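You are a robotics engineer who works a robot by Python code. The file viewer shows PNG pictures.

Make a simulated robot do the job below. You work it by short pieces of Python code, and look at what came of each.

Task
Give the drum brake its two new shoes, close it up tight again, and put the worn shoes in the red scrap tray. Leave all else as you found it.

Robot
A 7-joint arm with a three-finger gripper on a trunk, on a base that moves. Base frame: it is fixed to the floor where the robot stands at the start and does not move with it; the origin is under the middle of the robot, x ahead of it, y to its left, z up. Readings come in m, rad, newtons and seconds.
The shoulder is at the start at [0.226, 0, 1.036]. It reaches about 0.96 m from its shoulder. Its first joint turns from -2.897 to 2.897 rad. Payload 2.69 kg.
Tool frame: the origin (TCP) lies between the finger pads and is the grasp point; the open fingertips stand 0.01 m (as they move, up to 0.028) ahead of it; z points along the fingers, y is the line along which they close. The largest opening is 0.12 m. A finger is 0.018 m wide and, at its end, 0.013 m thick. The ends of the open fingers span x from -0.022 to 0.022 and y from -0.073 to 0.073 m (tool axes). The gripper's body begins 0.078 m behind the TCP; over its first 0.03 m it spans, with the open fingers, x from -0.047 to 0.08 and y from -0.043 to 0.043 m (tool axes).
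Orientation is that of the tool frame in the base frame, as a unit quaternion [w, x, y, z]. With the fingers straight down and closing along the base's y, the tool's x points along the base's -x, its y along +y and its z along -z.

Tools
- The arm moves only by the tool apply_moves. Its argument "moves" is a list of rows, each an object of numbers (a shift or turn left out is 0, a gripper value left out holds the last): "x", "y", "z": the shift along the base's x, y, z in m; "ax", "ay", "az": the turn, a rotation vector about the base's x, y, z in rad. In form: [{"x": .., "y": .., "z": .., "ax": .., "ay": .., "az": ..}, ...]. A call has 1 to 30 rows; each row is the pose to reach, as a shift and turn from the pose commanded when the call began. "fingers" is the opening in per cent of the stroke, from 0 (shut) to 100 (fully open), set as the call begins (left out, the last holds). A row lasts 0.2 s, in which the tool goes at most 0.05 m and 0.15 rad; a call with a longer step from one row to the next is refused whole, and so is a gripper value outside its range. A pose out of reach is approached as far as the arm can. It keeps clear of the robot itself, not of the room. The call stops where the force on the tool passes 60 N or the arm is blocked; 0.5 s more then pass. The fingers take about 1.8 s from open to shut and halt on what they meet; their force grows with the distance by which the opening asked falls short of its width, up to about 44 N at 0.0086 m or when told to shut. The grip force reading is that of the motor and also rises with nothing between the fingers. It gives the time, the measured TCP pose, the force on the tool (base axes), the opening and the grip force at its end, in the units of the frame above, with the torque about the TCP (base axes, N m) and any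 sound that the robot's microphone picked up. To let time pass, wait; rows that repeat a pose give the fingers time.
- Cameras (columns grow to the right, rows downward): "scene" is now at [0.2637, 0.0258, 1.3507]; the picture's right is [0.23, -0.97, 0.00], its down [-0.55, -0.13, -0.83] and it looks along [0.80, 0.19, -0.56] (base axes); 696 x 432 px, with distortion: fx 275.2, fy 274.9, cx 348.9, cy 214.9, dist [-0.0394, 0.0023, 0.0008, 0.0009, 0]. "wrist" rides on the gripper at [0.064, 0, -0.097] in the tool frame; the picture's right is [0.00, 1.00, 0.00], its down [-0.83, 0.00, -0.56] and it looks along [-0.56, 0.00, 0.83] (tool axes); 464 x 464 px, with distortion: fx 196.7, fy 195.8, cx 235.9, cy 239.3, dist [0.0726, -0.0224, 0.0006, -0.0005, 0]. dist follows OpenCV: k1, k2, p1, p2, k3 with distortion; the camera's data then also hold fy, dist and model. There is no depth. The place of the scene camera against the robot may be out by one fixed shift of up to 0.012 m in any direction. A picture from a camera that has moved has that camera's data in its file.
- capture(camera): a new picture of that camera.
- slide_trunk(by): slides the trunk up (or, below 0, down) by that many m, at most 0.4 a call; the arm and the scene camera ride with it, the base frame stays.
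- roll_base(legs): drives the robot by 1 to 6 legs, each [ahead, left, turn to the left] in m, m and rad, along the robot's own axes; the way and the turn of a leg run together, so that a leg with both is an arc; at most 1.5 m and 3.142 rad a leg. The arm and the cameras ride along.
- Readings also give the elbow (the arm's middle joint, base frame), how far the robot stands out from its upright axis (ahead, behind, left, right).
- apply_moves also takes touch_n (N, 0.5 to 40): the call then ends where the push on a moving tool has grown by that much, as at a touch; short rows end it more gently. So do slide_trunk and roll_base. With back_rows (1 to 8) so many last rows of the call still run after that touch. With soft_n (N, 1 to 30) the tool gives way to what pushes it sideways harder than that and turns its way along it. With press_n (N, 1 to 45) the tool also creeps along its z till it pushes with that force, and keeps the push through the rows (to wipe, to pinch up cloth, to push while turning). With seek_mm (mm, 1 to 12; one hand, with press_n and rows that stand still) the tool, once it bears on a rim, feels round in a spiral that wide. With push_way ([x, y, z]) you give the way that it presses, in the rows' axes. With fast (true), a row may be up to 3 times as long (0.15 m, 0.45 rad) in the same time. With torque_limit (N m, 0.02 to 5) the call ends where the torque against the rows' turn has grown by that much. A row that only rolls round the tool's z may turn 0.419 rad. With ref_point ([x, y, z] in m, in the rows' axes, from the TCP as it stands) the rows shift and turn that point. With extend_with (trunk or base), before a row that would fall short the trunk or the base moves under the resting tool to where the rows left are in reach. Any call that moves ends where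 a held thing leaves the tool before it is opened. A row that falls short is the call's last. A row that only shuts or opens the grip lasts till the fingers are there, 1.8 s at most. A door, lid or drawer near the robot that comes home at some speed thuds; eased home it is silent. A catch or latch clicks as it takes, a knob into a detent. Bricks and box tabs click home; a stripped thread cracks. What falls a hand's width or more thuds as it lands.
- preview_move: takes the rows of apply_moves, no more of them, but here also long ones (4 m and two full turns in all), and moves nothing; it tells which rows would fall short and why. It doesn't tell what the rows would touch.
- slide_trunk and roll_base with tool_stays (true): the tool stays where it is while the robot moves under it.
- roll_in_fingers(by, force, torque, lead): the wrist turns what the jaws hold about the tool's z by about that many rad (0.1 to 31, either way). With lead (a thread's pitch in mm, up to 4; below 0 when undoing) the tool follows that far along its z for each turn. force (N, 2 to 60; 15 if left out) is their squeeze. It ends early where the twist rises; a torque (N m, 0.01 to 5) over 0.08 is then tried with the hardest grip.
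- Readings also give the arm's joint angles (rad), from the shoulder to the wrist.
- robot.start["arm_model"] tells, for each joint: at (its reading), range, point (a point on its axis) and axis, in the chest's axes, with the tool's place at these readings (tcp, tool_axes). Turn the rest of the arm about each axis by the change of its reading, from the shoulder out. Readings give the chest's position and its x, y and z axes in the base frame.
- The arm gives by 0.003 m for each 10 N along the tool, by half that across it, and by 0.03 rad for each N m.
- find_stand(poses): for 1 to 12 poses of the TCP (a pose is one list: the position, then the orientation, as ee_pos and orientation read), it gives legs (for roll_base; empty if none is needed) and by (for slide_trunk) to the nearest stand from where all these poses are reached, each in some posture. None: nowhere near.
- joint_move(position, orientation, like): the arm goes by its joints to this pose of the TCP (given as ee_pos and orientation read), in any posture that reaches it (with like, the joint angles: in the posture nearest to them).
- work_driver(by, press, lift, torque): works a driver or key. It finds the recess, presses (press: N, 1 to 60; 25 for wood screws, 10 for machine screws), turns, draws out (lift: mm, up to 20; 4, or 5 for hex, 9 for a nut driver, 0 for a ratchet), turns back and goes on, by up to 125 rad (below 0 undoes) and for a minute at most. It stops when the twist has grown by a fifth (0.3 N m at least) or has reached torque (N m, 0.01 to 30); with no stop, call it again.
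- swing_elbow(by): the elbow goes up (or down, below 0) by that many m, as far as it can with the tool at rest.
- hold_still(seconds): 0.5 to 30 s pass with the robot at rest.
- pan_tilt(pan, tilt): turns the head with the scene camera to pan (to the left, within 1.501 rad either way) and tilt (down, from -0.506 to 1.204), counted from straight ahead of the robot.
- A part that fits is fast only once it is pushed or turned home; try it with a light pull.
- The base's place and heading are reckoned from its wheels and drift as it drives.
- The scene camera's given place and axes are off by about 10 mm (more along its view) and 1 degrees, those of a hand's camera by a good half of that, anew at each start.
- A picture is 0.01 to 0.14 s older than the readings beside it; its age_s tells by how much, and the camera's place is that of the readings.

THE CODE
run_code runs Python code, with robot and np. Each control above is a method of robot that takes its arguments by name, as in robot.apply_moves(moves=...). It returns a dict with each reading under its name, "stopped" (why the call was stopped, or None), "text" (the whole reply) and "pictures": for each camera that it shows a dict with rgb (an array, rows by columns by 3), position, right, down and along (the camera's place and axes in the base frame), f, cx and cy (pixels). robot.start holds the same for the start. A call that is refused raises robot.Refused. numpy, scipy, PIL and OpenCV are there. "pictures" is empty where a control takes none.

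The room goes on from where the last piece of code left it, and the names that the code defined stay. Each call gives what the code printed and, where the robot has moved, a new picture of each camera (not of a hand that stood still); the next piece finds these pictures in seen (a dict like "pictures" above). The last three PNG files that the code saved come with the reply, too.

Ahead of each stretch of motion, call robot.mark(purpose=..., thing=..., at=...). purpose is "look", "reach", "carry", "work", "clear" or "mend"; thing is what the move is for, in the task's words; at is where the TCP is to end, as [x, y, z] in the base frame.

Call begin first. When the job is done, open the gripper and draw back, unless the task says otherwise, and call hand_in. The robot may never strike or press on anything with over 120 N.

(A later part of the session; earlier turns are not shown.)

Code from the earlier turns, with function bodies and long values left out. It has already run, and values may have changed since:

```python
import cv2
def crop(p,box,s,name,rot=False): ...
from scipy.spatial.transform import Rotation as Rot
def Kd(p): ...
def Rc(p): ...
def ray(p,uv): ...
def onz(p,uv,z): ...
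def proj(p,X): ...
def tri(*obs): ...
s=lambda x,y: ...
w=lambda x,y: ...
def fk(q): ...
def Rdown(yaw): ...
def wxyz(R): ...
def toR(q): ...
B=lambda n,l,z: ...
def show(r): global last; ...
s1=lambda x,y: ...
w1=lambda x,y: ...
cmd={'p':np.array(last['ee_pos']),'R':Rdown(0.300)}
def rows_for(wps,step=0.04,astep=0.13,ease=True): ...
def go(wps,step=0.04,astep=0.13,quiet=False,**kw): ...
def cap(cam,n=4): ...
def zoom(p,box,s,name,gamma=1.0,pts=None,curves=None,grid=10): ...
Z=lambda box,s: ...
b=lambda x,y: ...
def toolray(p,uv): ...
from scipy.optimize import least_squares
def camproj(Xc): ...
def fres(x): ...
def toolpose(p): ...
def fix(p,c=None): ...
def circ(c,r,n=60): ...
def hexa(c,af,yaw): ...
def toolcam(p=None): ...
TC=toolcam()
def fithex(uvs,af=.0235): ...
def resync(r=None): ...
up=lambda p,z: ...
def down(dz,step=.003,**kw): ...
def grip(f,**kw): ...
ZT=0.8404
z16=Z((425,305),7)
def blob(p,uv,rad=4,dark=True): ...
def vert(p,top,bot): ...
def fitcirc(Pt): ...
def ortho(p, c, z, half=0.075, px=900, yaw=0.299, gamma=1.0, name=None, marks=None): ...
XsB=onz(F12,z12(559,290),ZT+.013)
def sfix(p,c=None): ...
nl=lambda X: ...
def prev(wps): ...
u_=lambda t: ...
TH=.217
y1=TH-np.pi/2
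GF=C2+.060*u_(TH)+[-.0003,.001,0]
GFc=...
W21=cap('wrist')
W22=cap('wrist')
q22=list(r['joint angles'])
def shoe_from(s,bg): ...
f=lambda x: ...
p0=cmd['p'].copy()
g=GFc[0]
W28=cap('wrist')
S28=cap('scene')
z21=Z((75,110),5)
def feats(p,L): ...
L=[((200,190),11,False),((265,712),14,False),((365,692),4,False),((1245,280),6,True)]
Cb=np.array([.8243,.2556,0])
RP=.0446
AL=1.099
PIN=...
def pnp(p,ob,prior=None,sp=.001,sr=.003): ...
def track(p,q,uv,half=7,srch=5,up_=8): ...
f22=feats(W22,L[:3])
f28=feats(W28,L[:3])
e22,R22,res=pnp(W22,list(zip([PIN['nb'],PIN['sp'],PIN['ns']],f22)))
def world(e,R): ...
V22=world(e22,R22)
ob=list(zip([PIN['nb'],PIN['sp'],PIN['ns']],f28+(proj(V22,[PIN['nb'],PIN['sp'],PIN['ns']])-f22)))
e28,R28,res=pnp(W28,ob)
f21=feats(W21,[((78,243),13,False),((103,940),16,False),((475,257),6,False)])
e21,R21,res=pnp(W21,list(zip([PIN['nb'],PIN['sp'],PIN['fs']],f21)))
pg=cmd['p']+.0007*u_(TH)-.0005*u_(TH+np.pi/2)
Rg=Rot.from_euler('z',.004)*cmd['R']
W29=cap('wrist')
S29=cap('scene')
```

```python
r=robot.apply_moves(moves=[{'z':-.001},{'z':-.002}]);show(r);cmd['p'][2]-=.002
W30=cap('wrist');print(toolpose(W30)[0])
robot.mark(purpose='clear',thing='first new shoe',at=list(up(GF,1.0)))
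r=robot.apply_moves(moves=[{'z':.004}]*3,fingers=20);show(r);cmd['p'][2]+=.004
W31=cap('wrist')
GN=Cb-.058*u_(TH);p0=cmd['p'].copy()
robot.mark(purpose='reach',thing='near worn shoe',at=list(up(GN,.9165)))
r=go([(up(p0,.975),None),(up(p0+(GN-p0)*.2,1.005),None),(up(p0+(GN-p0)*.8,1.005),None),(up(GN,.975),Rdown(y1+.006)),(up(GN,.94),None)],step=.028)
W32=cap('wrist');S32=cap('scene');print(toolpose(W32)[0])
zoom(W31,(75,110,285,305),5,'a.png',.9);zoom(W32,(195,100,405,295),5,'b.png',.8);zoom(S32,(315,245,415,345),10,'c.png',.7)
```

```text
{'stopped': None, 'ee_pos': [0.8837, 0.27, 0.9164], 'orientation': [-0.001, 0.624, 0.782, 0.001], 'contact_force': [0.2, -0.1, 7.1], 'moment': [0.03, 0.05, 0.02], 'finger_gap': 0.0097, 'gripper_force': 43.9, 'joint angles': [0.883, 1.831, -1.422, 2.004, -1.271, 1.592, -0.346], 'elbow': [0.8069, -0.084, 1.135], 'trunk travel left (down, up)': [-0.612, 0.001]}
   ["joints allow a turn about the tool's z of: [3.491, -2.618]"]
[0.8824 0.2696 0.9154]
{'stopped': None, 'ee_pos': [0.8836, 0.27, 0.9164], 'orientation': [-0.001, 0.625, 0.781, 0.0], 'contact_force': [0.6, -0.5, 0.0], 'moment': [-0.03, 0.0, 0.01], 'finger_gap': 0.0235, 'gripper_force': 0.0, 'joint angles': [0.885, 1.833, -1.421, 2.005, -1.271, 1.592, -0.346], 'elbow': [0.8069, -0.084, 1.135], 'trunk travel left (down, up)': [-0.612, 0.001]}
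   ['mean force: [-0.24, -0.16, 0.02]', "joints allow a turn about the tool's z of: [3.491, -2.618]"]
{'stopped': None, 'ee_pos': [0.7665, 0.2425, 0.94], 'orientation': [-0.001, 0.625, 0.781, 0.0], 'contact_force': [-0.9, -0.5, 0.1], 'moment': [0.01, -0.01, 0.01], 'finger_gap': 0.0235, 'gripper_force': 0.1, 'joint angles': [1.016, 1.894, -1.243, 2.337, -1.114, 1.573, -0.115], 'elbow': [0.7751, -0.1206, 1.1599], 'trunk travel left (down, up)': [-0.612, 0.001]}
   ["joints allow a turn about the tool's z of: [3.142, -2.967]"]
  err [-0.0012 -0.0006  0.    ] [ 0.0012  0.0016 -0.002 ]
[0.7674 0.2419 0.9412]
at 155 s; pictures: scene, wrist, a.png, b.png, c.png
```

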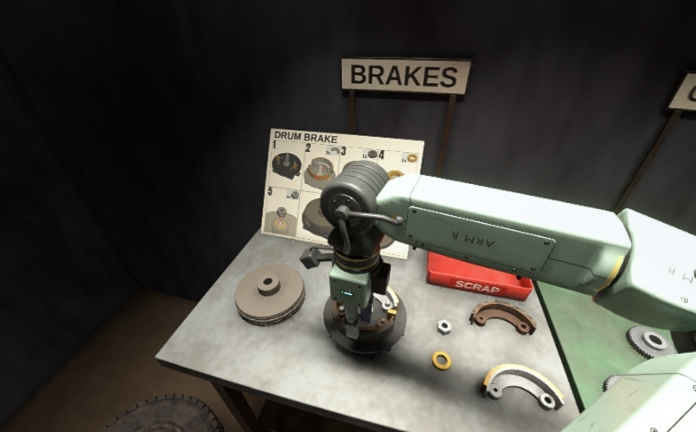

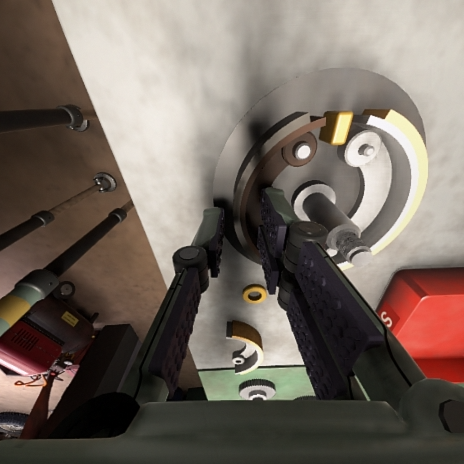

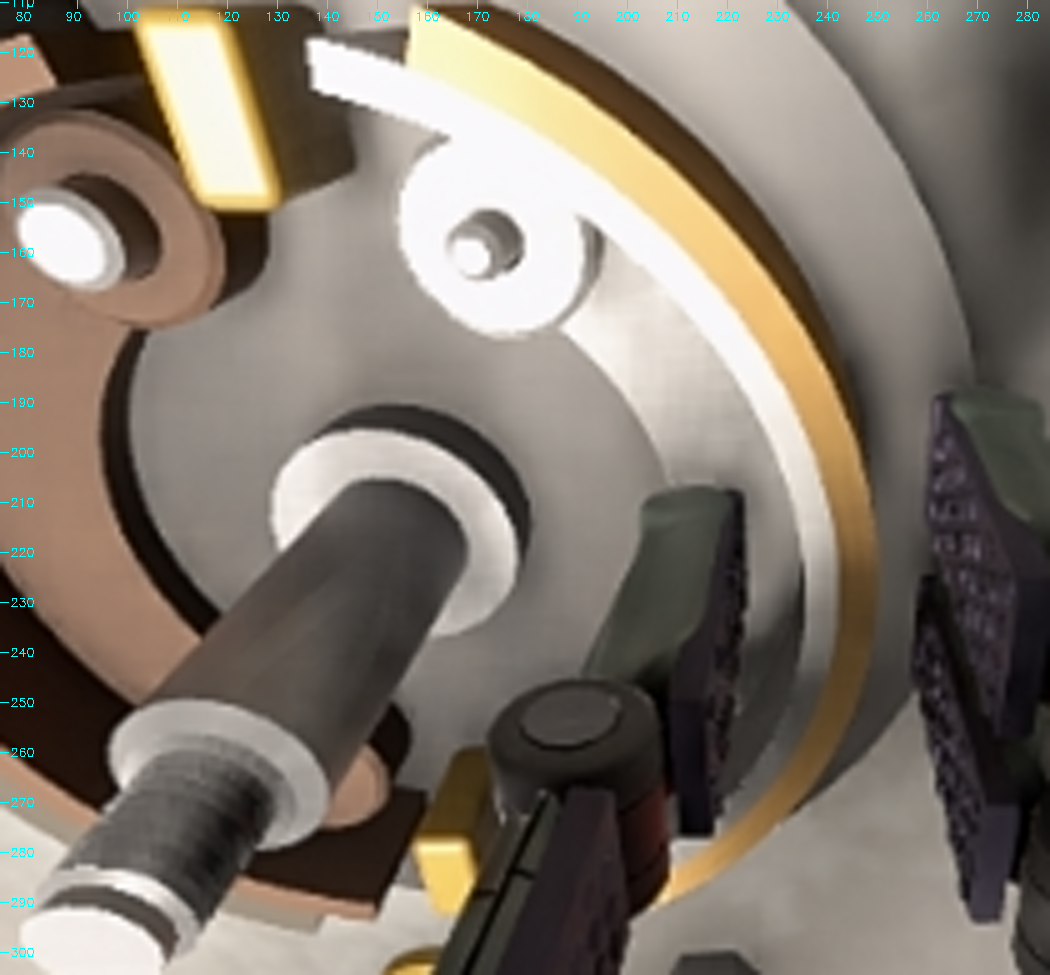

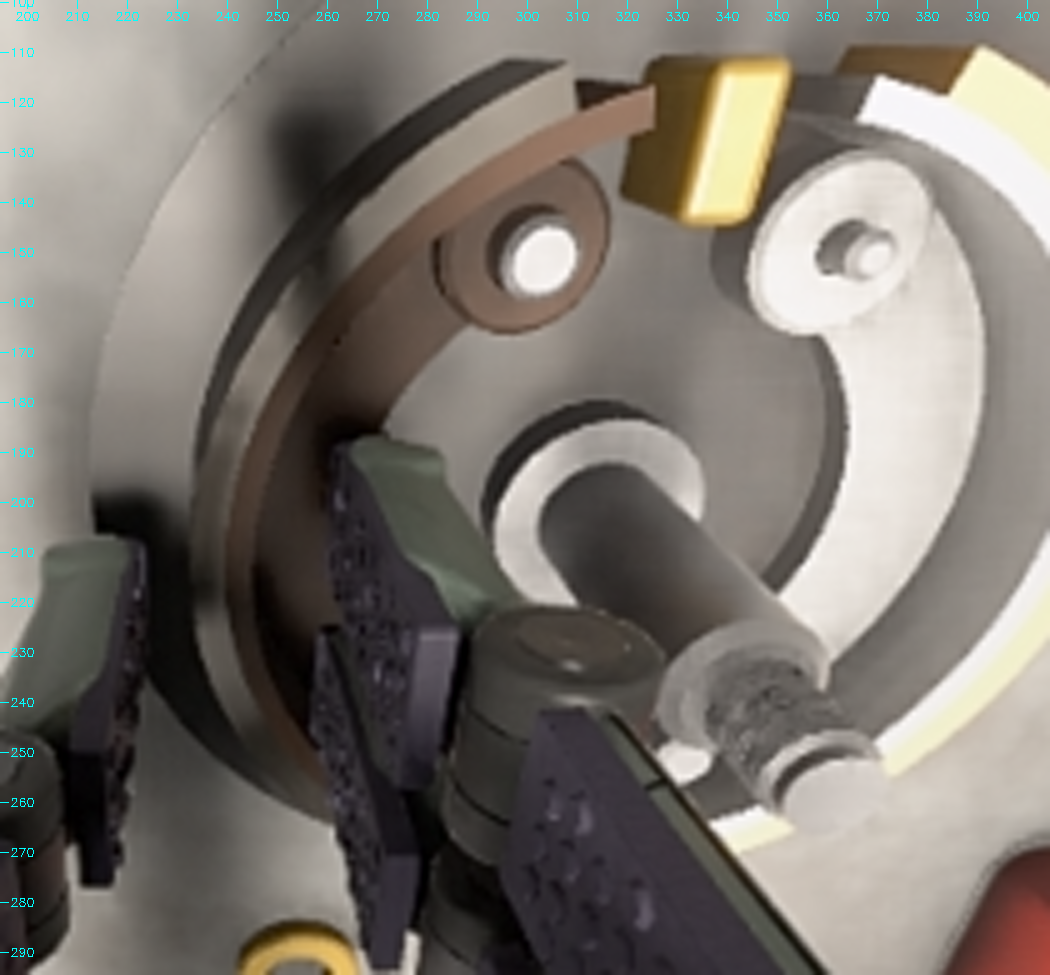

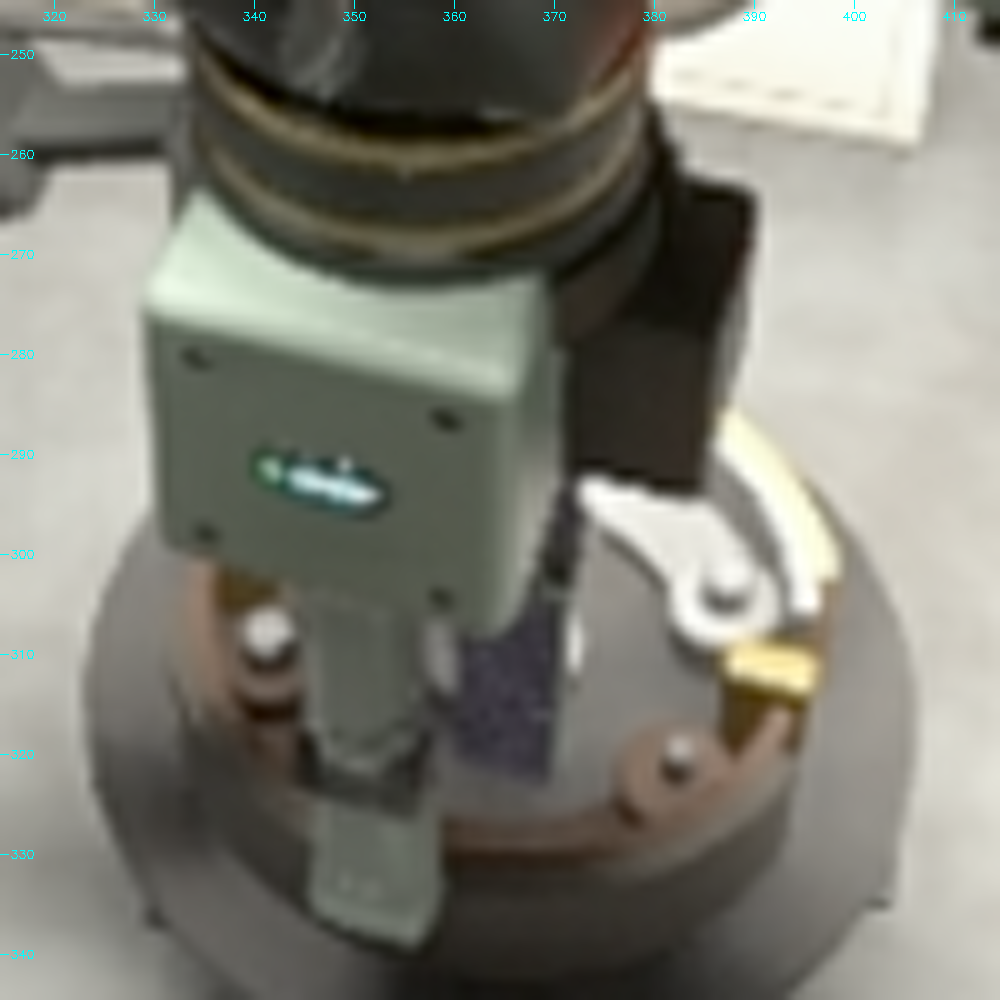

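```python
z32=Z((195,100),5)
f32=[blob(W32,z32(542,257),10,False),z32(873,255),z32(836,796)]
e32,R32,res=pnp(W32,list(zip([PIN['nb'],PIN['fs'],PIN['sp']],f32)));print(e32,(R32*Rdown(y1).inv()).as_rotvec(),res)
print('centre in tool',R32.inv().apply(up(Cb,.895)-e32))
print([onz(TC,z32(*u),.0378) for u in [(192,545),(252,545),(297,385),(300,755)]])
```

```text
[0.767  0.2426 0.9404] [ 0.0003 -0.0011  0.007 ] [-0.2 -0.7  0.5  0.9 -0.3 -0.2 -0.4  0.7 -0.9  0.4 -0.5 -0.9]
centre in tool [-0.0001  0.0587  0.0454]
[array([ 0.0037, -0.0057,  0.0378]), array([0.0037, 0.0029, 0.0378]), array([0.0263, 0.0081, 0.0378]), array([-0.0342,  0.0119,  0.0378])]
at 155 s; pictures: none, as the robot has not moved
```

```python
pg=cmd['p']+.0007*u_(TH)
r=go([(up(pg,.935),None),(up(pg,.9163),None)],step=.005,touch_n=4)
W33=cap('wrist')
if r['stopped'] is None:
    r=grip(0);GNc=(cmd['p'].copy(),cmd['R'])
W34=cap('wrist');print(toolpose(W34)[0])
zoom(W33,(200,100,420,315),5,'a.png',.7);zoom(W34,(200,100,420,315),5,'b.png',.7)
```

```text
{'stopped': None, 'ee_pos': [0.7695, 0.2439, 0.9176], 'orientation': [-0.001, 0.624, 0.782, 0.0], 'contact_force': [-0.3, 0.7, 0.0], 'moment': [0.0, -0.03, -0.01], 'finger_gap': 0.0235, 'gripper_force': 0.0, 'joint angles': [1.011, 1.871, -1.304, 2.361, -1.173, 1.538, -0.106], 'elbow': [0.7801, -0.1205, 1.1517], 'trunk travel left (down, up)': [-0.612, 0.001]}
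   ["joints allow a turn about the tool's z of: [3.142, -2.967]"]
  err [0.0012 0.0006 0.0013] [0.0012 0.0016 0.0008]
{'stopped': None, 'ee_pos': [0.7694, 0.244, 0.9174], 'orientation': [-0.001, 0.624, 0.782, 0.0], 'contact_force': [0.1, 0.1, 0.5], 'moment': [0.0, -0.02, 0.01], 'finger_gap': 0.014, 'gripper_force': 41.3, 'joint angles': [1.011, 1.871, -1.304, 2.361, -1.173, 1.538, -0.106], 'elbow': [0.7801, -0.1205, 1.1517], 'trunk travel left (down, up)': [-0.612, 0.001]}
   ['mean force: [-0.31, -0.06, -0.21]', "joints allow a turn about the tool's z of: [3.142, -2.967]"]
[0.7697 0.2429 0.9156]
at 158 s; pictures: scene, wrist, a.png, b.png
```

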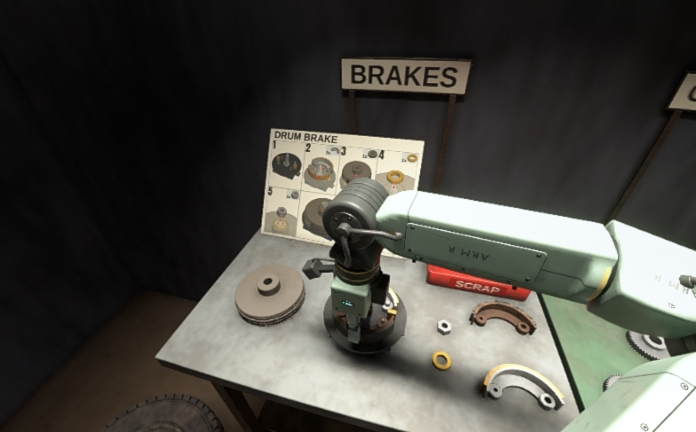

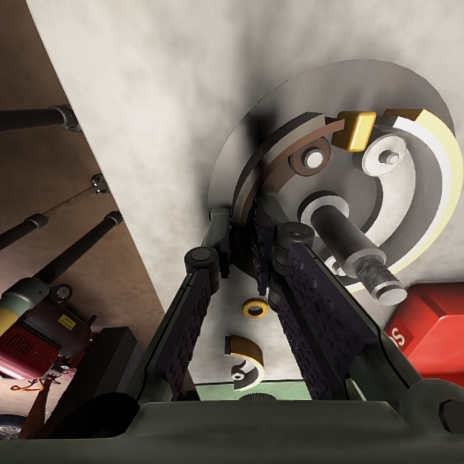

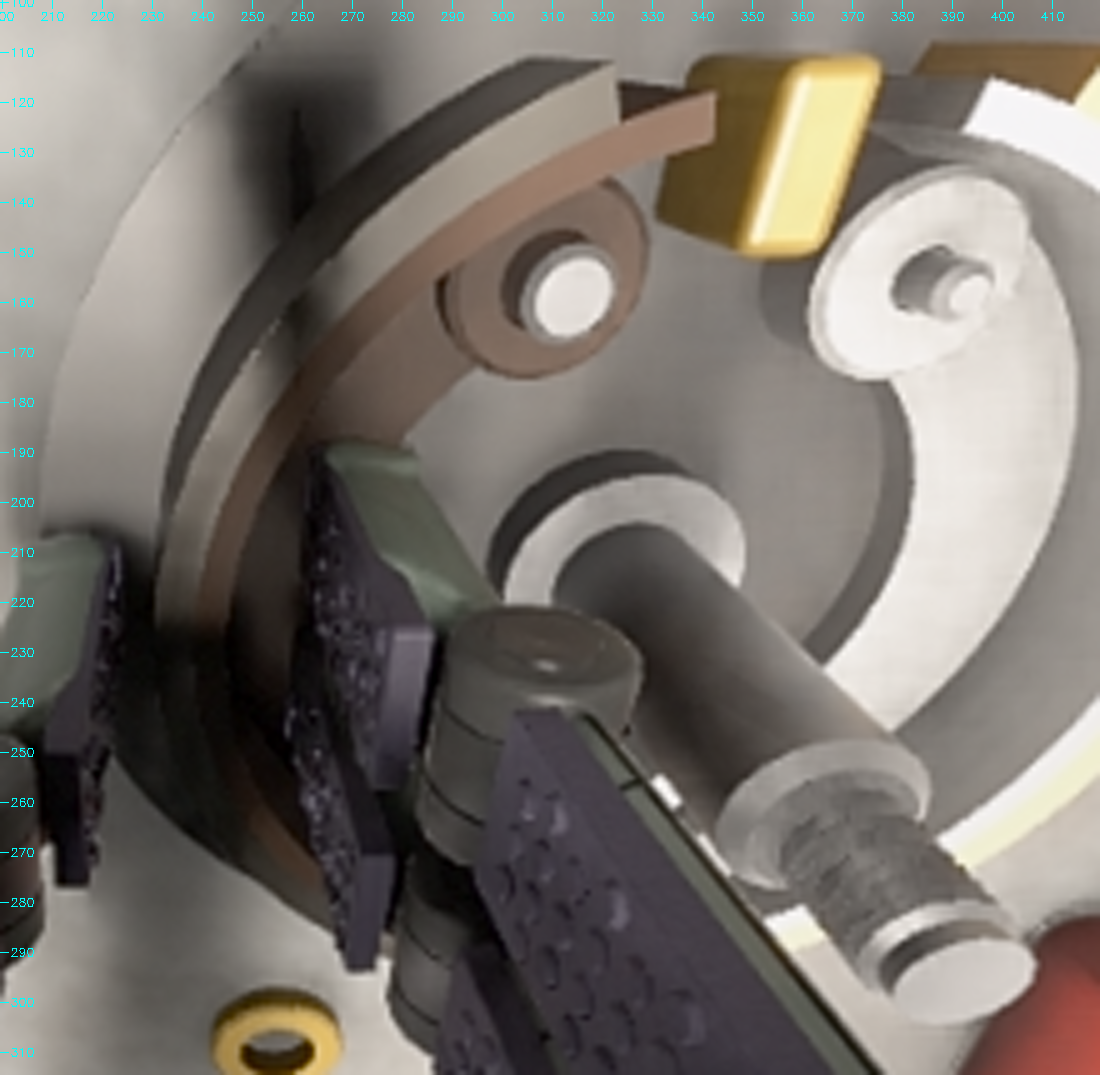

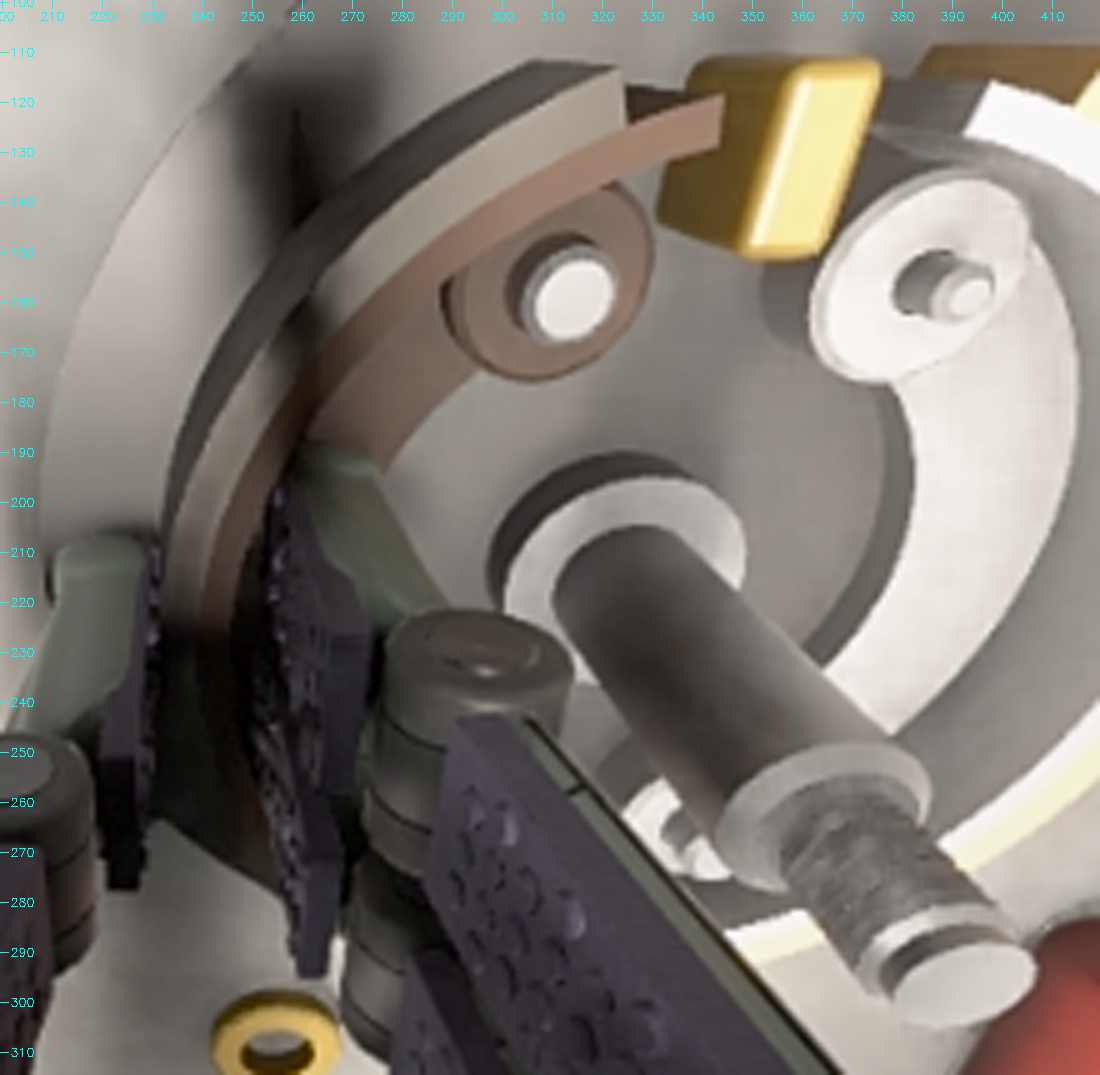

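```python
robot.mark(purpose='carry',thing='near worn shoe',at=list(up(GN,0.945)))
r=down(-0.028,step=.005,touch_n=15)
W35=cap('wrist');S35=cap('scene');print(toolpose(W35)[0]);G35=sfix(S35)
sB=onz(G35,blob(S35,z16(495,594),3),ZT+.013);bB=onz(G35,blob(S35,z16(862,666),4.5),ZT+.013);print(sB,bB,XsB,shoe_from(sB,bB))
print(onz(fix(W34),blob(W34,(237,376),3),ZT+.013))
cB,thB,_=shoe_from(sB,bB);print(nl(cB+.058*u_(thB)))
WP2=B(.888,-.272,0);p0=cmd['p'].copy();y2=thB-1.5*np.pi
ya=lambda t:Rdown(y1+(y2-y1)*t)
wps=[(up(p0,1.008),None),(up(p0+(WP2-p0)*.5,1.0),ya(.5)),(up(WP2,.93),ya(1)),(up(WP2,.888),None)]
rows,_,_=rows_for(wps,.03,.14);print(len(rows));print(robot.preview_move(moves=rows)['text'])
zoom(W35,(200,100,420,315),5,'a.png',.7);zoom(S35,(315,265,415,365),10,'c.png',.7)
```

```text
{'stopped': None, 'ee_pos': [0.7692, 0.2431, 0.9455], 'orientation': [-0.001, 0.625, 0.781, 0.0], 'contact_force': [-0.2, 0.4, -0.7], 'moment': [0.04, 0.0, -0.03], 'finger_gap': 0.014, 'gripper_force': 43.4, 'joint angles': [1.018, 1.895, -1.234, 2.328, -1.105, 1.58, -0.12], 'elbow': [0.7722, -0.1168, 1.1607], 'trunk travel left (down, up)': [-0.612, 0.001]}
   ["joints allow a turn about the tool's z of: [3.142, -2.967]"]
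[0.7689 0.2438 0.9449]
[0.8159 0.005  0.8534] [ 0.8415 -0.0718  0.8534] [0.8157 0.005  0.8534] (array([ 0.8095, -0.0398,  0.    ]), np.float64(0.3212427451193529), np.float64(0.0809738587325841))
[ 0.8414 -0.068   0.8534]
[ 0.8198 -0.2752  0.    ]
27
every row is in reach
at 159 s; pictures: scene, wrist, a.png, c.png
```

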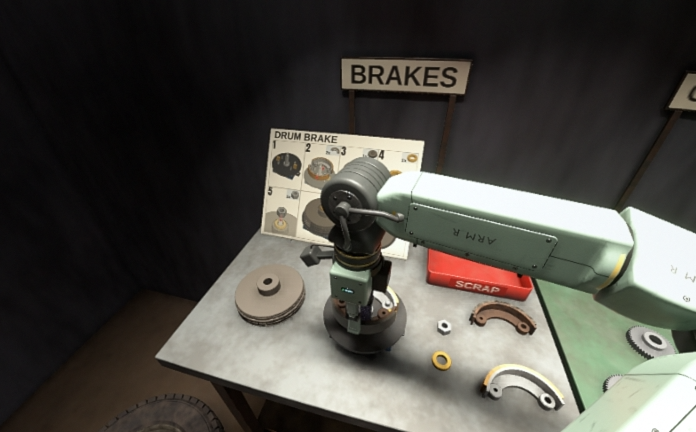

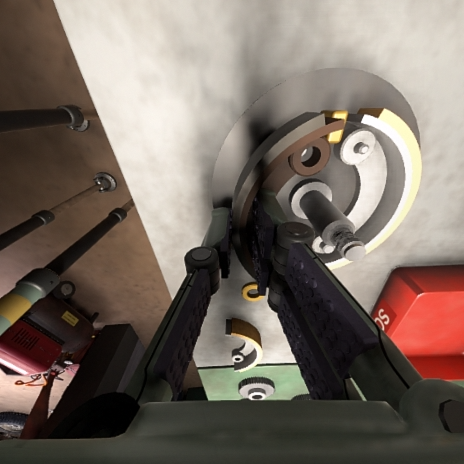

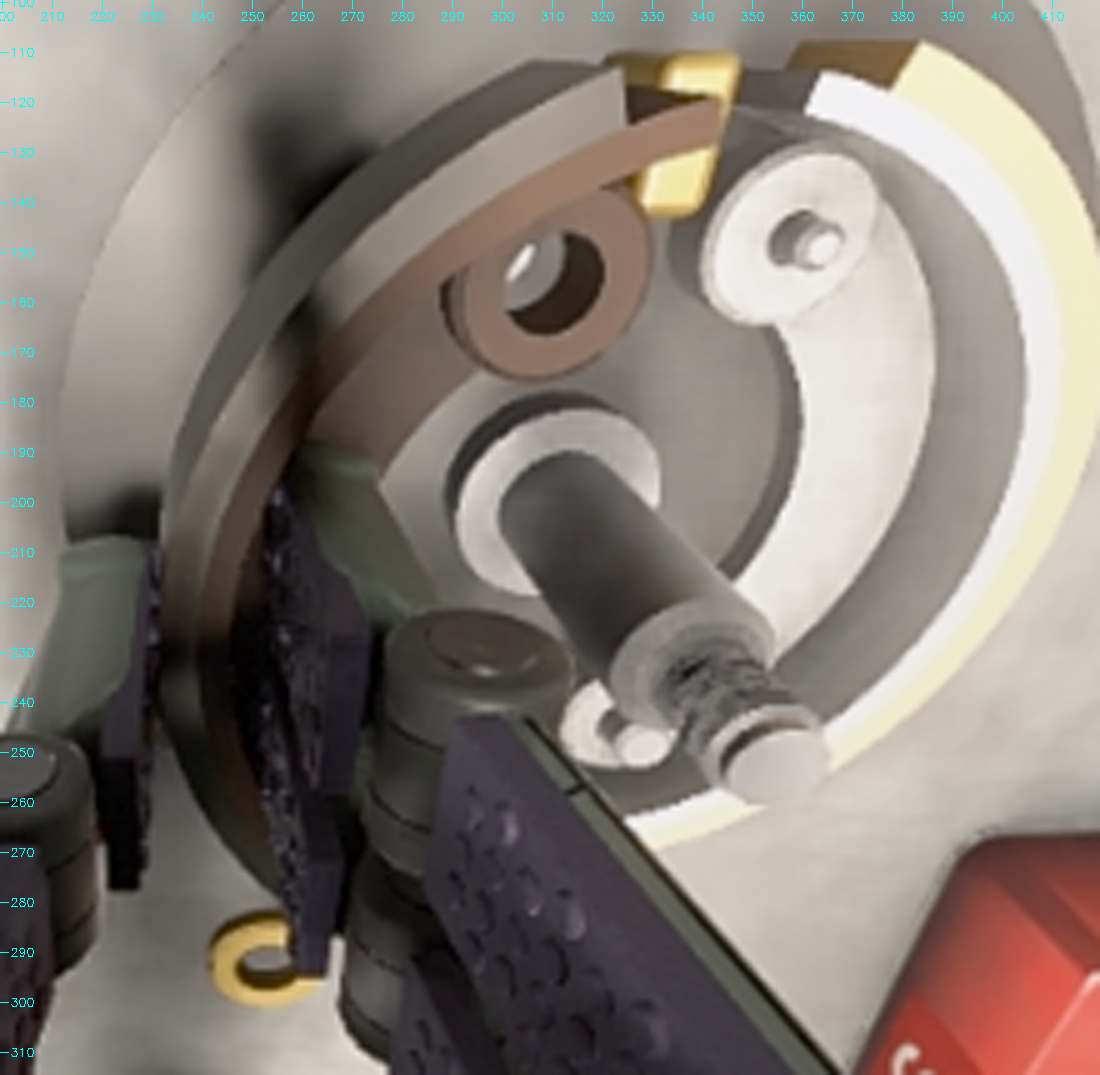

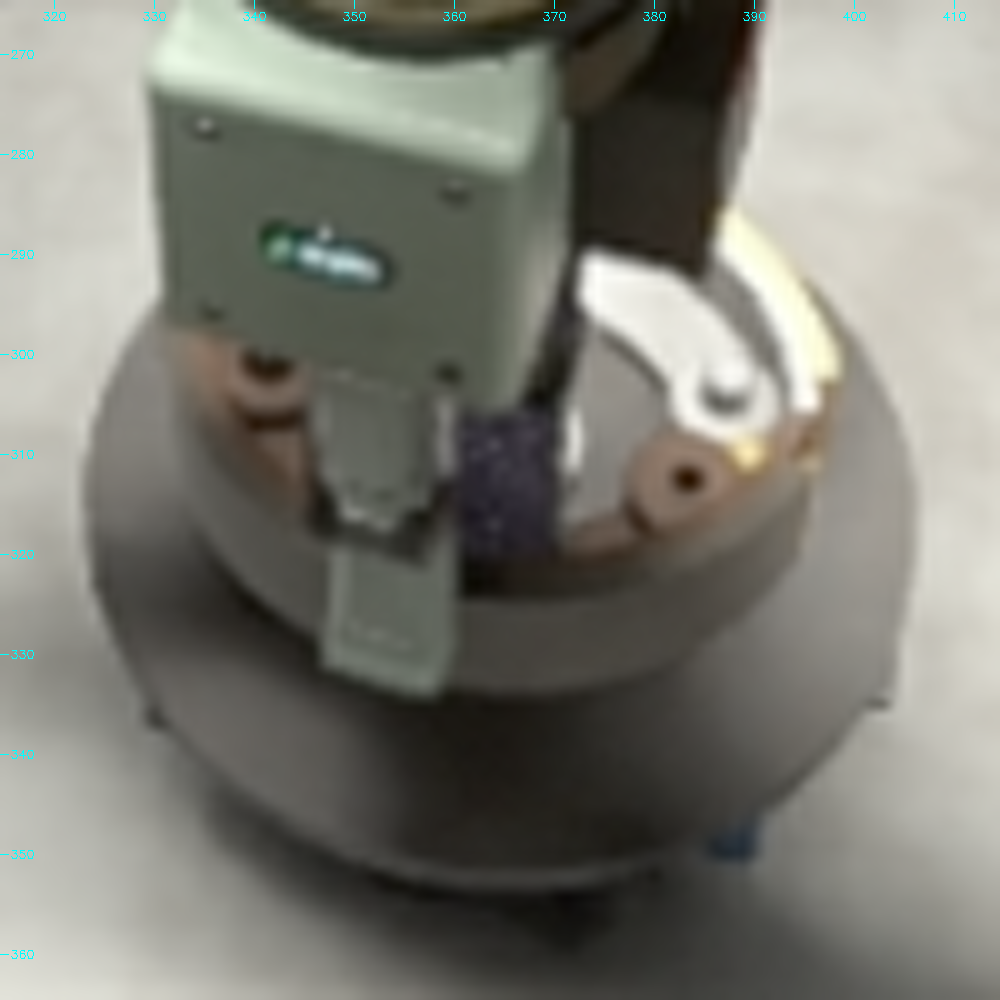

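```python
robot.mark(purpose='carry',thing='near worn shoe',at=list(up(WP2,0.880)))
r=go(wps,step=.03,astep=.14)
if r['stopped'] is None and np.linalg.norm(np.array(r['ee_pos'])-cmd['p'])<.004:
    r=down(0.012,step=.002,touch_n=3)
W36=cap('wrist');S36=cap('scene');print(toolpose(W36)[0]);F36=fix(W36)
zoom(W36,(220,90,464,315),4,'a.png',1.,pts=proj(F36,[sB,bB]))
```

```text
{'stopped': None, 'ee_pos': [0.9284, 0.001, 0.888], 'orientation': [-0.001, 0.81, -0.586, 0.001], 'contact_force': [0.0, 1.1, -1.2], 'moment': [-0.02, -0.03, -0.01], 'finger_gap': 0.014, 'gripper_force': 44.6, 'joint angles': [1.513, 1.843, -1.503, 2.007, -1.297, 1.513, 2.049], 'elbow': [0.6526, -0.2361, 1.1301], 'trunk travel left (down, up)': [-0.612, 0.001]}
   ["joints allow a turn about the tool's z of: [0.873, -5.061]"]
  err [-0.0003 -0.0006  0.    ] [ 0.0005 -0.0028 -0.003 ]
{'stopped': "stopped in row 6: the force on the tool changed by as much as was asked; the commanded pose now lies on the row's line, as far along as the tool got", 'ee_pos': [0.9291, 0.0022, 0.8805], 'orientation': [-0.001, 0.81, -0.586, 0.002], 'contact_force': [-1.1, -0.3, -0.2], 'moment': [0.02, -0.01, 0.0], 'finger_gap': 0.014, 'gripper_force': 43.7, 'joint angles': [1.508, 1.836, -1.518, 2.009, -1.311, 1.503, 2.053], 'elbow': [0.6558, -0.2317, 1.1291], 'trunk travel left (down, up)': [-0.611, 0.002]}
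   ["joints allow a turn about the tool's z of: [0.873, -5.061]", "stopped in row 6: the force on the tool changed by as much as was asked; the commanded pose now lies on the row's line, as far along as the tool got"]
[0.9289 0.002  0.8807]
at 167 s; pictures: scene, wrist, a.png
```

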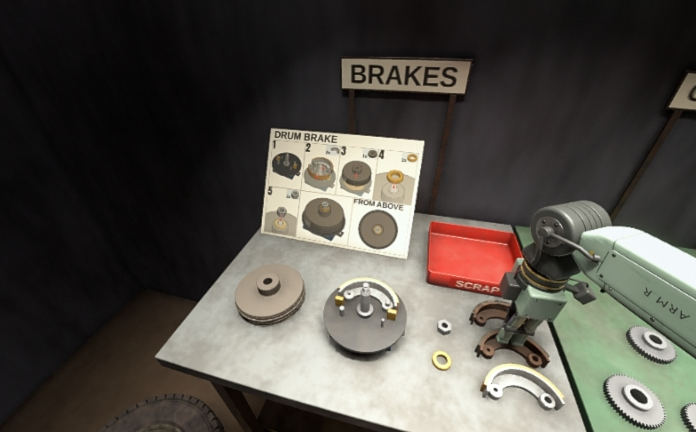

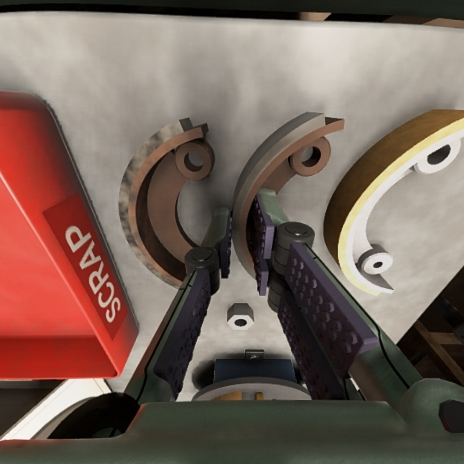

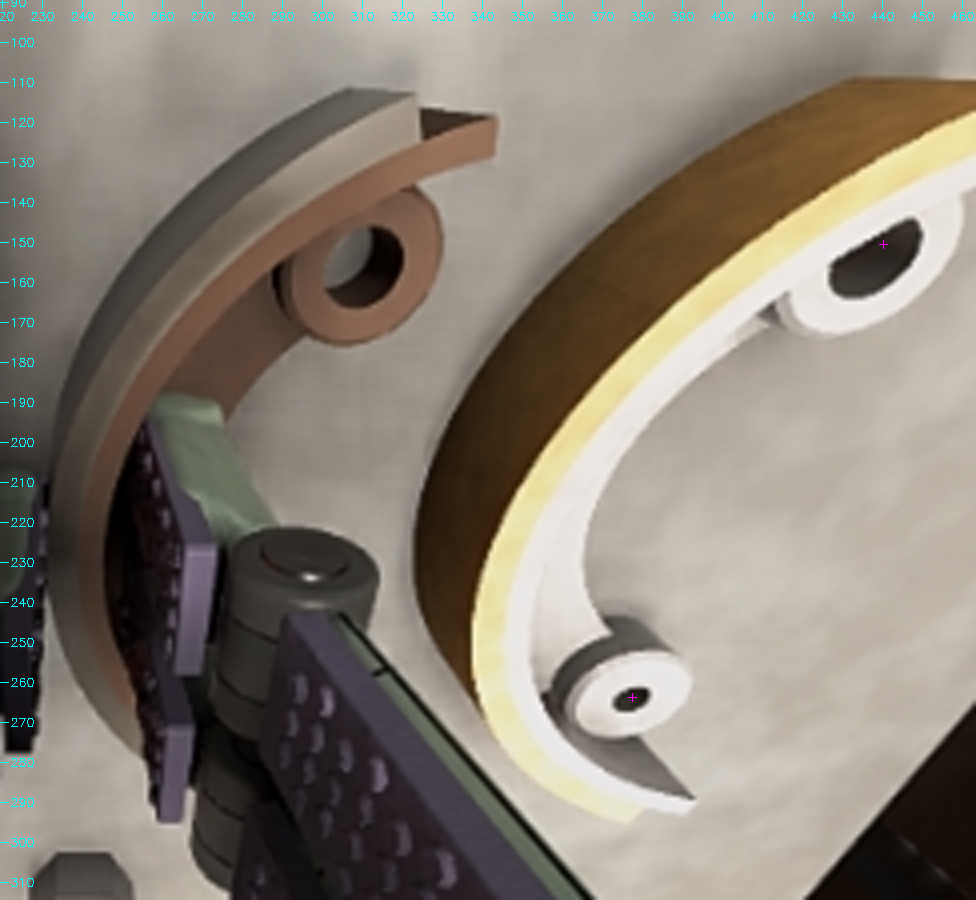

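```python
WG2=(cmd['p'].copy(),cmd['R']);z36=Z((220,90),4)
hb=z36(363.5,266.5);ZE=.0270
sT=onz(TC,blob(W36,z36(631,698),6),ZE);bT=onz(TC,z36(876,254),ZE);print(sT,bT,np.linalg.norm(sT-bT),'ref',onz(TC,hb,ZE))
sW,bW=[cmd['p']+cmd['R'].apply(v) for v in (sT,bT)];print(shoe_from(sW,bW))
cB2,thB2,_=shoe_from(sW,bW);thB3=(thB+thB2)/2
GB=(sW+bW)/2+(.0578-.0446*np.cos(AL))*u_(thB3);GB[2]=0;print(GB,cB+.0578*u_(thB))
robot.mark(purpose='clear',thing='near worn shoe',at=list(up(WP2,0.915)))
grip(20)
robot.mark(purpose='reach',thing='second new shoe',at=list(up(GB,0.8805)))
r=go([(up(WP2,.918),None),(up(GB,.918),Rdown(thB3-1.5*np.pi+.003)),(up(GB,.90),None)],step=.02)
W37=cap('wrist');S37=cap('scene');print(toolpose(W37)[0])
zoom(W37,(200,100,380,300),5,'a.png',1.,pts=proj(TC,onz(TC,hb,ZE)+[0,0,.0195]))
```

```text
[-0.0396  0.1061  0.027 ] [0.0406 0.1064 0.027 ] 0.08022198727178662 ref [0.0403 0.0379 0.027 ]
(array([ 0.8088, -0.0387,  0.    ]), np.float64(0.31811011113769716), np.float64(0.0802219872717866))
[ 0.8637 -0.0206  0.    ] [ 0.8643 -0.0216  0.    ]
{'stopped': None, 'ee_pos': [0.9291, 0.0022, 0.8805], 'orientation': [-0.001, 0.81, -0.586, 0.002], 'contact_force': [-0.5, 0.1, 0.5], 'moment': [-0.04, -0.03, -0.02], 'finger_gap': 0.024, 'gripper_force': 0.1, 'joint angles': [1.508, 1.836, -1.518, 2.009, -1.311, 1.503, 2.053], 'elbow': [0.6558, -0.2317, 1.1291], 'trunk travel left (down, up)': [-0.611, 0.002]}
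   ['mean force: [-0.07, 0.01, 0.06]', "joints allow a turn about the tool's z of: [0.873, -5.061]"]
{'stopped': None, 'ee_pos': [0.8651, -0.0209, 0.8991], 'orientation': [-0.001, 0.81, -0.586, 0.002], 'contact_force': [0.4, -1.0, 0.4], 'moment': [0.02, -0.02, 0.0], 'finger_gap': 0.024, 'gripper_force': 0.0, 'joint angles': [1.707, 1.861, -1.422, 2.189, -1.251, 1.518, 2.049], 'elbow': [0.591, -0.2557, 1.1437], 'trunk travel left (down, up)': [-0.611, 0.002]}
   ["joints allow a turn about the tool's z of: [0.873, -5.061]"]
  err [ 0.0014 -0.0003 -0.0009] [-0.0007 -0.0044 -0.0045]
[ 0.8644 -0.0196  0.8994]
at 169 s; pictures: scene, wrist, a.png
```

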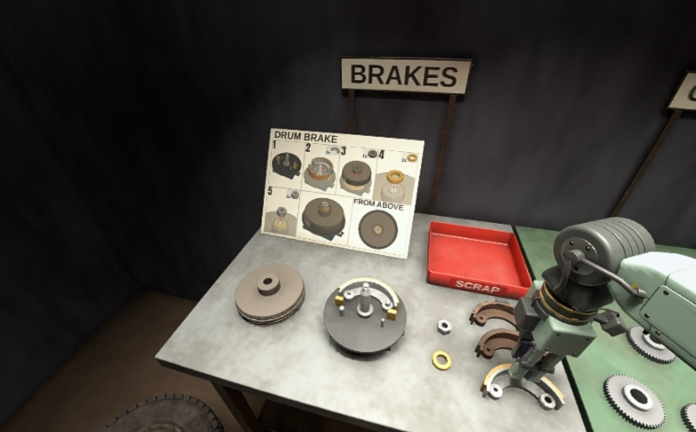

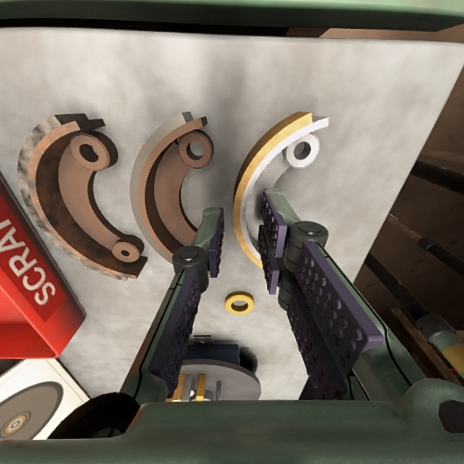

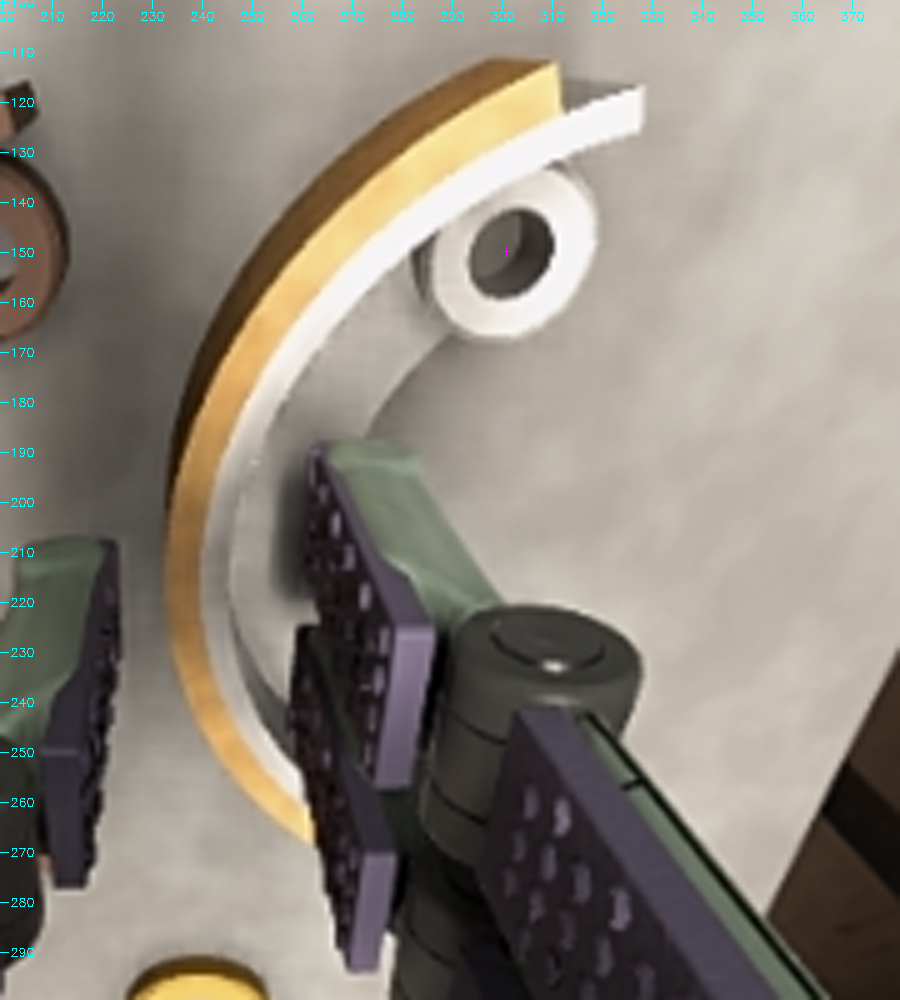

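```python
pg=cmd['p']+cmd['R'].apply([-.0002,.0005,0])
r=go([(up(pg,.894),None),(up(pg,.8808),None)],step=.005,touch_n=3)
if r['stopped'] is None: r=grip(0)
W38=cap('wrist');print(toolpose(W38)[0])
zoom(W38,(220,100,360,300),5,'a.png',1.,pts=[hb]);zoom(W36,(220,100,360,300),5,'b.png',.7,pts=[hb])
```

```text
{'stopped': None, 'ee_pos': [0.8648, -0.02, 0.8812], 'orientation': [-0.001, 0.81, -0.586, 0.002], 'contact_force': [-0.2, -0.5, 0.0], 'moment': [0.0, 0.01, 0.0], 'finger_gap': 0.024, 'gripper_force': 0.0, 'joint angles': [1.703, 1.843, -1.464, 2.204, -1.29, 1.492, 2.058], 'elbow': [0.593, -0.2582, 1.1321], 'trunk travel left (down, up)': [-0.611, 0.002]}
   ["joints allow a turn about the tool's z of: [0.873, -5.061]"]
  err [0.0016 0.0006 0.0004] [-0.0007 -0.0044 -0.0045]
{'stopped': None, 'ee_pos': [0.8648, -0.0201, 0.8812], 'orientation': [-0.001, 0.81, -0.586, 0.002], 'contact_force': [0.6, 1.2, 0.9], 'moment': [0.02, 0.01, -0.02], 'finger_gap': 0.0139, 'gripper_force': 42.8, 'joint angles': [1.703, 1.843, -1.464, 2.204, -1.29, 1.491, 2.059], 'elbow': [0.593, -0.2582, 1.1321], 'trunk travel left (down, up)': [-0.611, 0.002]}
   ['mean force: [0.21, -0.1, 0.08]', "joints allow a turn about the tool's z of: [0.873, -5.061]"]
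[ 0.862  -0.0201  0.8824]
at 172 s; pictures: scene, wrist, a.png, b.png
```

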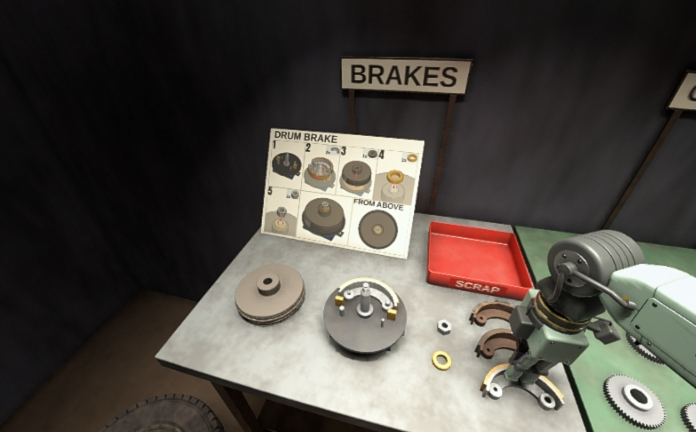

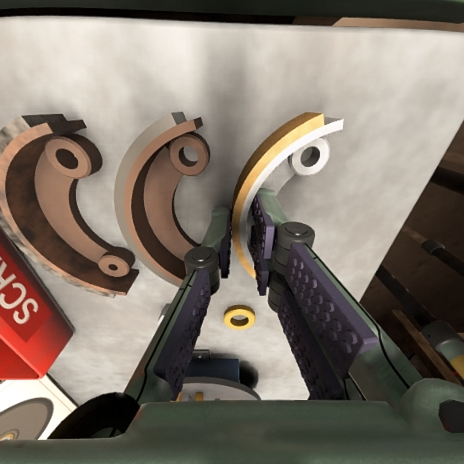

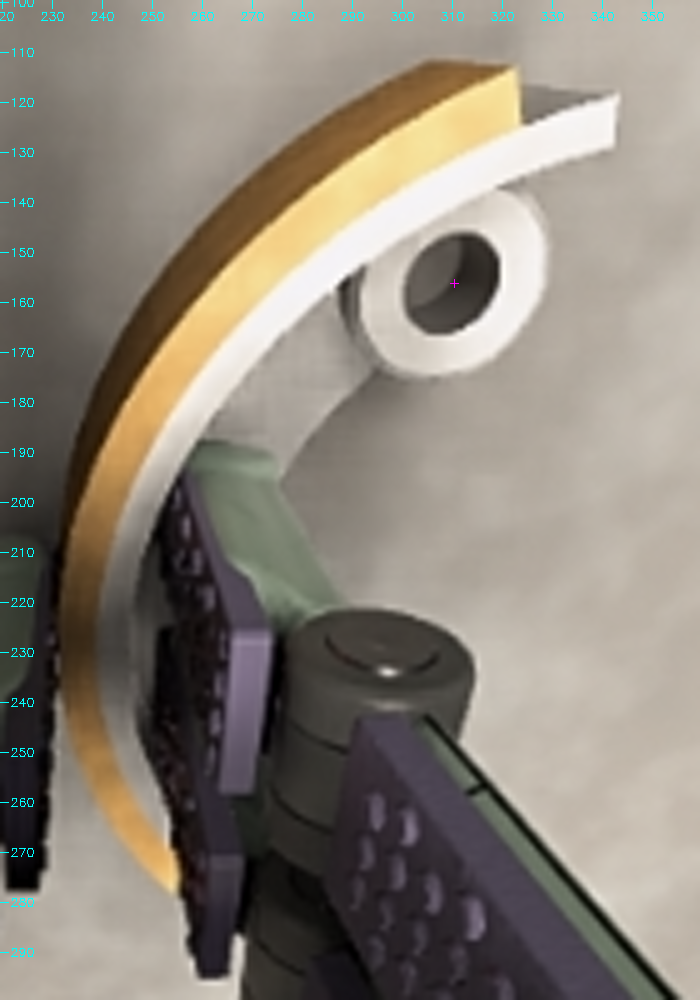

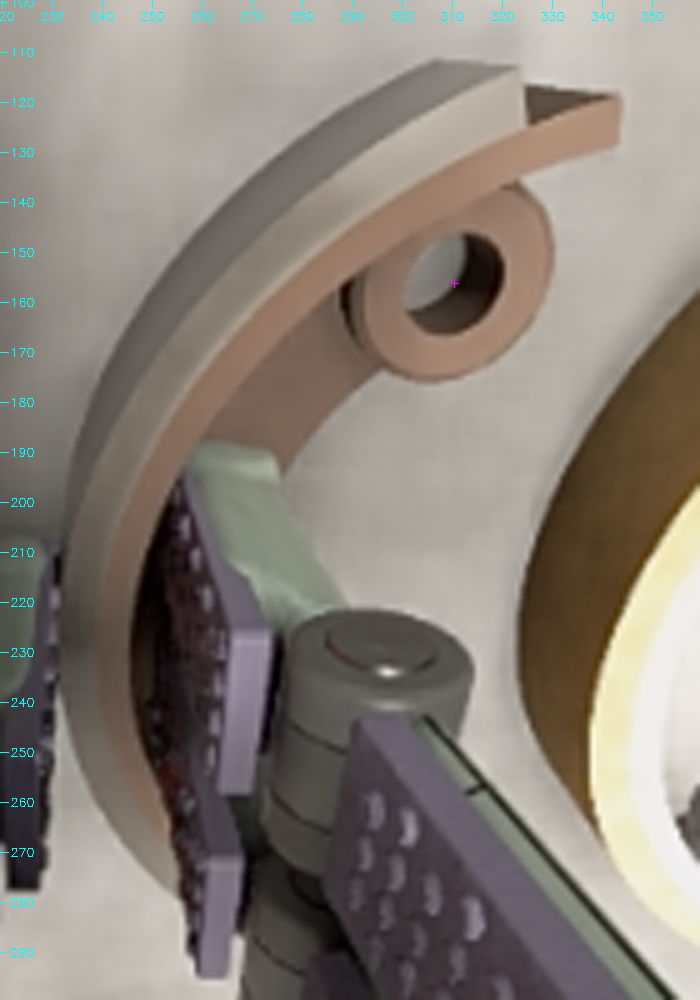

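```python
robot.mark(purpose='carry',thing='second new shoe',at=list(GNc[0]))
p0=cmd['p'].copy();g=GNc[0]
wps=[(up(p0,.925),None),(up(p0+(g-p0)*.5,1.0),ya(.5)),(up(g,1.005),Rdown(y1+.009)),(up(g,g[2]+.028),None)]
r=go(wps,step=.03,astep=.14)
W39=cap('wrist');S39=cap('scene');print(toolpose(W39)[0])
z34=Z((200,100),5)
f34=[blob(W34,z34(574,298),11,False),z34(970,294),z34(963,983)]
e34,R34,res=pnp(W34,list(zip([PIN['nb'],PIN['fs'],PIN['sp']],f34)));print(e34,(R34*Rdown(y1).inv()).as_rotvec(),res)
f35=[z34(822,246),z34(778,767),z34(641,746)];K35=[PIN['fs'],PIN['sp'],PIN['fb']]
e35,R35,res=pnp(W35,list(zip(K35,f35)));print(e35,(R35*Rdown(y1).inv()).as_rotvec(),res)
V35=world(e35,R35);ob=[]
for uv,z in [(z34(810,242),.894),(z34(778,755),.954),(z34(630,740),.894),(z34(560,425),.883),(z34(240,958),.846),(z34(905,70),.9025),(z34(975,850),.88)]:
    t,m=track(W35,W39,uv);print(t-np.array(uv),m);ob.append((onz(V35,uv,z),t))
e39,R39,res=pnp(W39,ob);print(e39,(R39*Rdown(y1).inv()).as_rotvec(),res)
for e,R in [(e34,R34),(e35,R35),(e39,R39)]:
    print([R.inv().apply(up(PIN[k],e[2]-.04)-e) for k in ('nb','ns')])
zoom(W39,(200,100,420,315),5,'a.png',.8);zoom(S39,(315,265,415,365),10,'c.png',.7)
```

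```text
{'stopped': None, 'ee_pos': [0.7676, 0.2433, 0.945], 'orientation': [-0.002, 0.625, 0.781, 0.0], 'contact_force': [0.0, 0.1, -1.0], 'moment': [0.0, 0.05, 0.02], 'finger_gap': 0.0139, 'gripper_force': 44.2, 'joint angles': [0.979, 1.794, -1.194, 2.327, -1.147, 1.677, -0.075], 'elbow': [0.7884, -0.114, 1.1274], 'trunk travel left (down, up)': [-0.611, 0.002]}
   ["joints allow a turn about the tool's z of: [3.142, -2.967]"]
  err [-0.0007  0.      0.0007] [ 0.0025  0.0031 -0.005 ]
[0.7683 0.2423 0.9448]
[0.7683 0.2424 0.9169] [0.0005 0.0015 0.0093] [ 0.3 -0.9 -0.5  0.4  0.1  0.4 -1.5 -0.5  1.3  0.1  0.1 -0.7]
[0.7688 0.2419 0.944 ] [ 0.0015 -0.0024  0.0131] [-0.3  0.1 -0.7  0.3  1.5 -0.4 -0.  -1.9 -0.9  0.4 -1.   1.2]
[-0.25 -0.5 ] 0.9885489344596863
[-0.5   -1.125] 0.9828099608421326
[ 0.  -0.5] 0.9880093336105347
[-0.25 -0.5 ] 0.9908704161643982
[-0.25 -0.25] 0.9479333758354187
[-0.5 -0.5] 0.9960851073265076
[ 0.   -0.25] 0.9916285872459412
[0.769  0.2416 0.9446] [ 0.003  -0.0001  0.0133] [-0.4 -0.1 -0.2  0.  -0.6  0.2  0.5  0.1  1.4  0.2  0.1 -0.2 -0.1  0.2
  0.7 -0.7 -0.2 -0.3 -1.1  1.4]
[array([0.0402, 0.0377, 0.04  ]), array([-0.0392,  0.037 ,  0.0399])]
[array([0.0406, 0.0373, 0.0401]), array([-0.0388,  0.0362,  0.0401])]
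[array([0.0409, 0.0372, 0.0401]), array([-0.0386,  0.0362,  0.0399])]
at 178 s; pictures: scene, wrist, a.png, c.png
```

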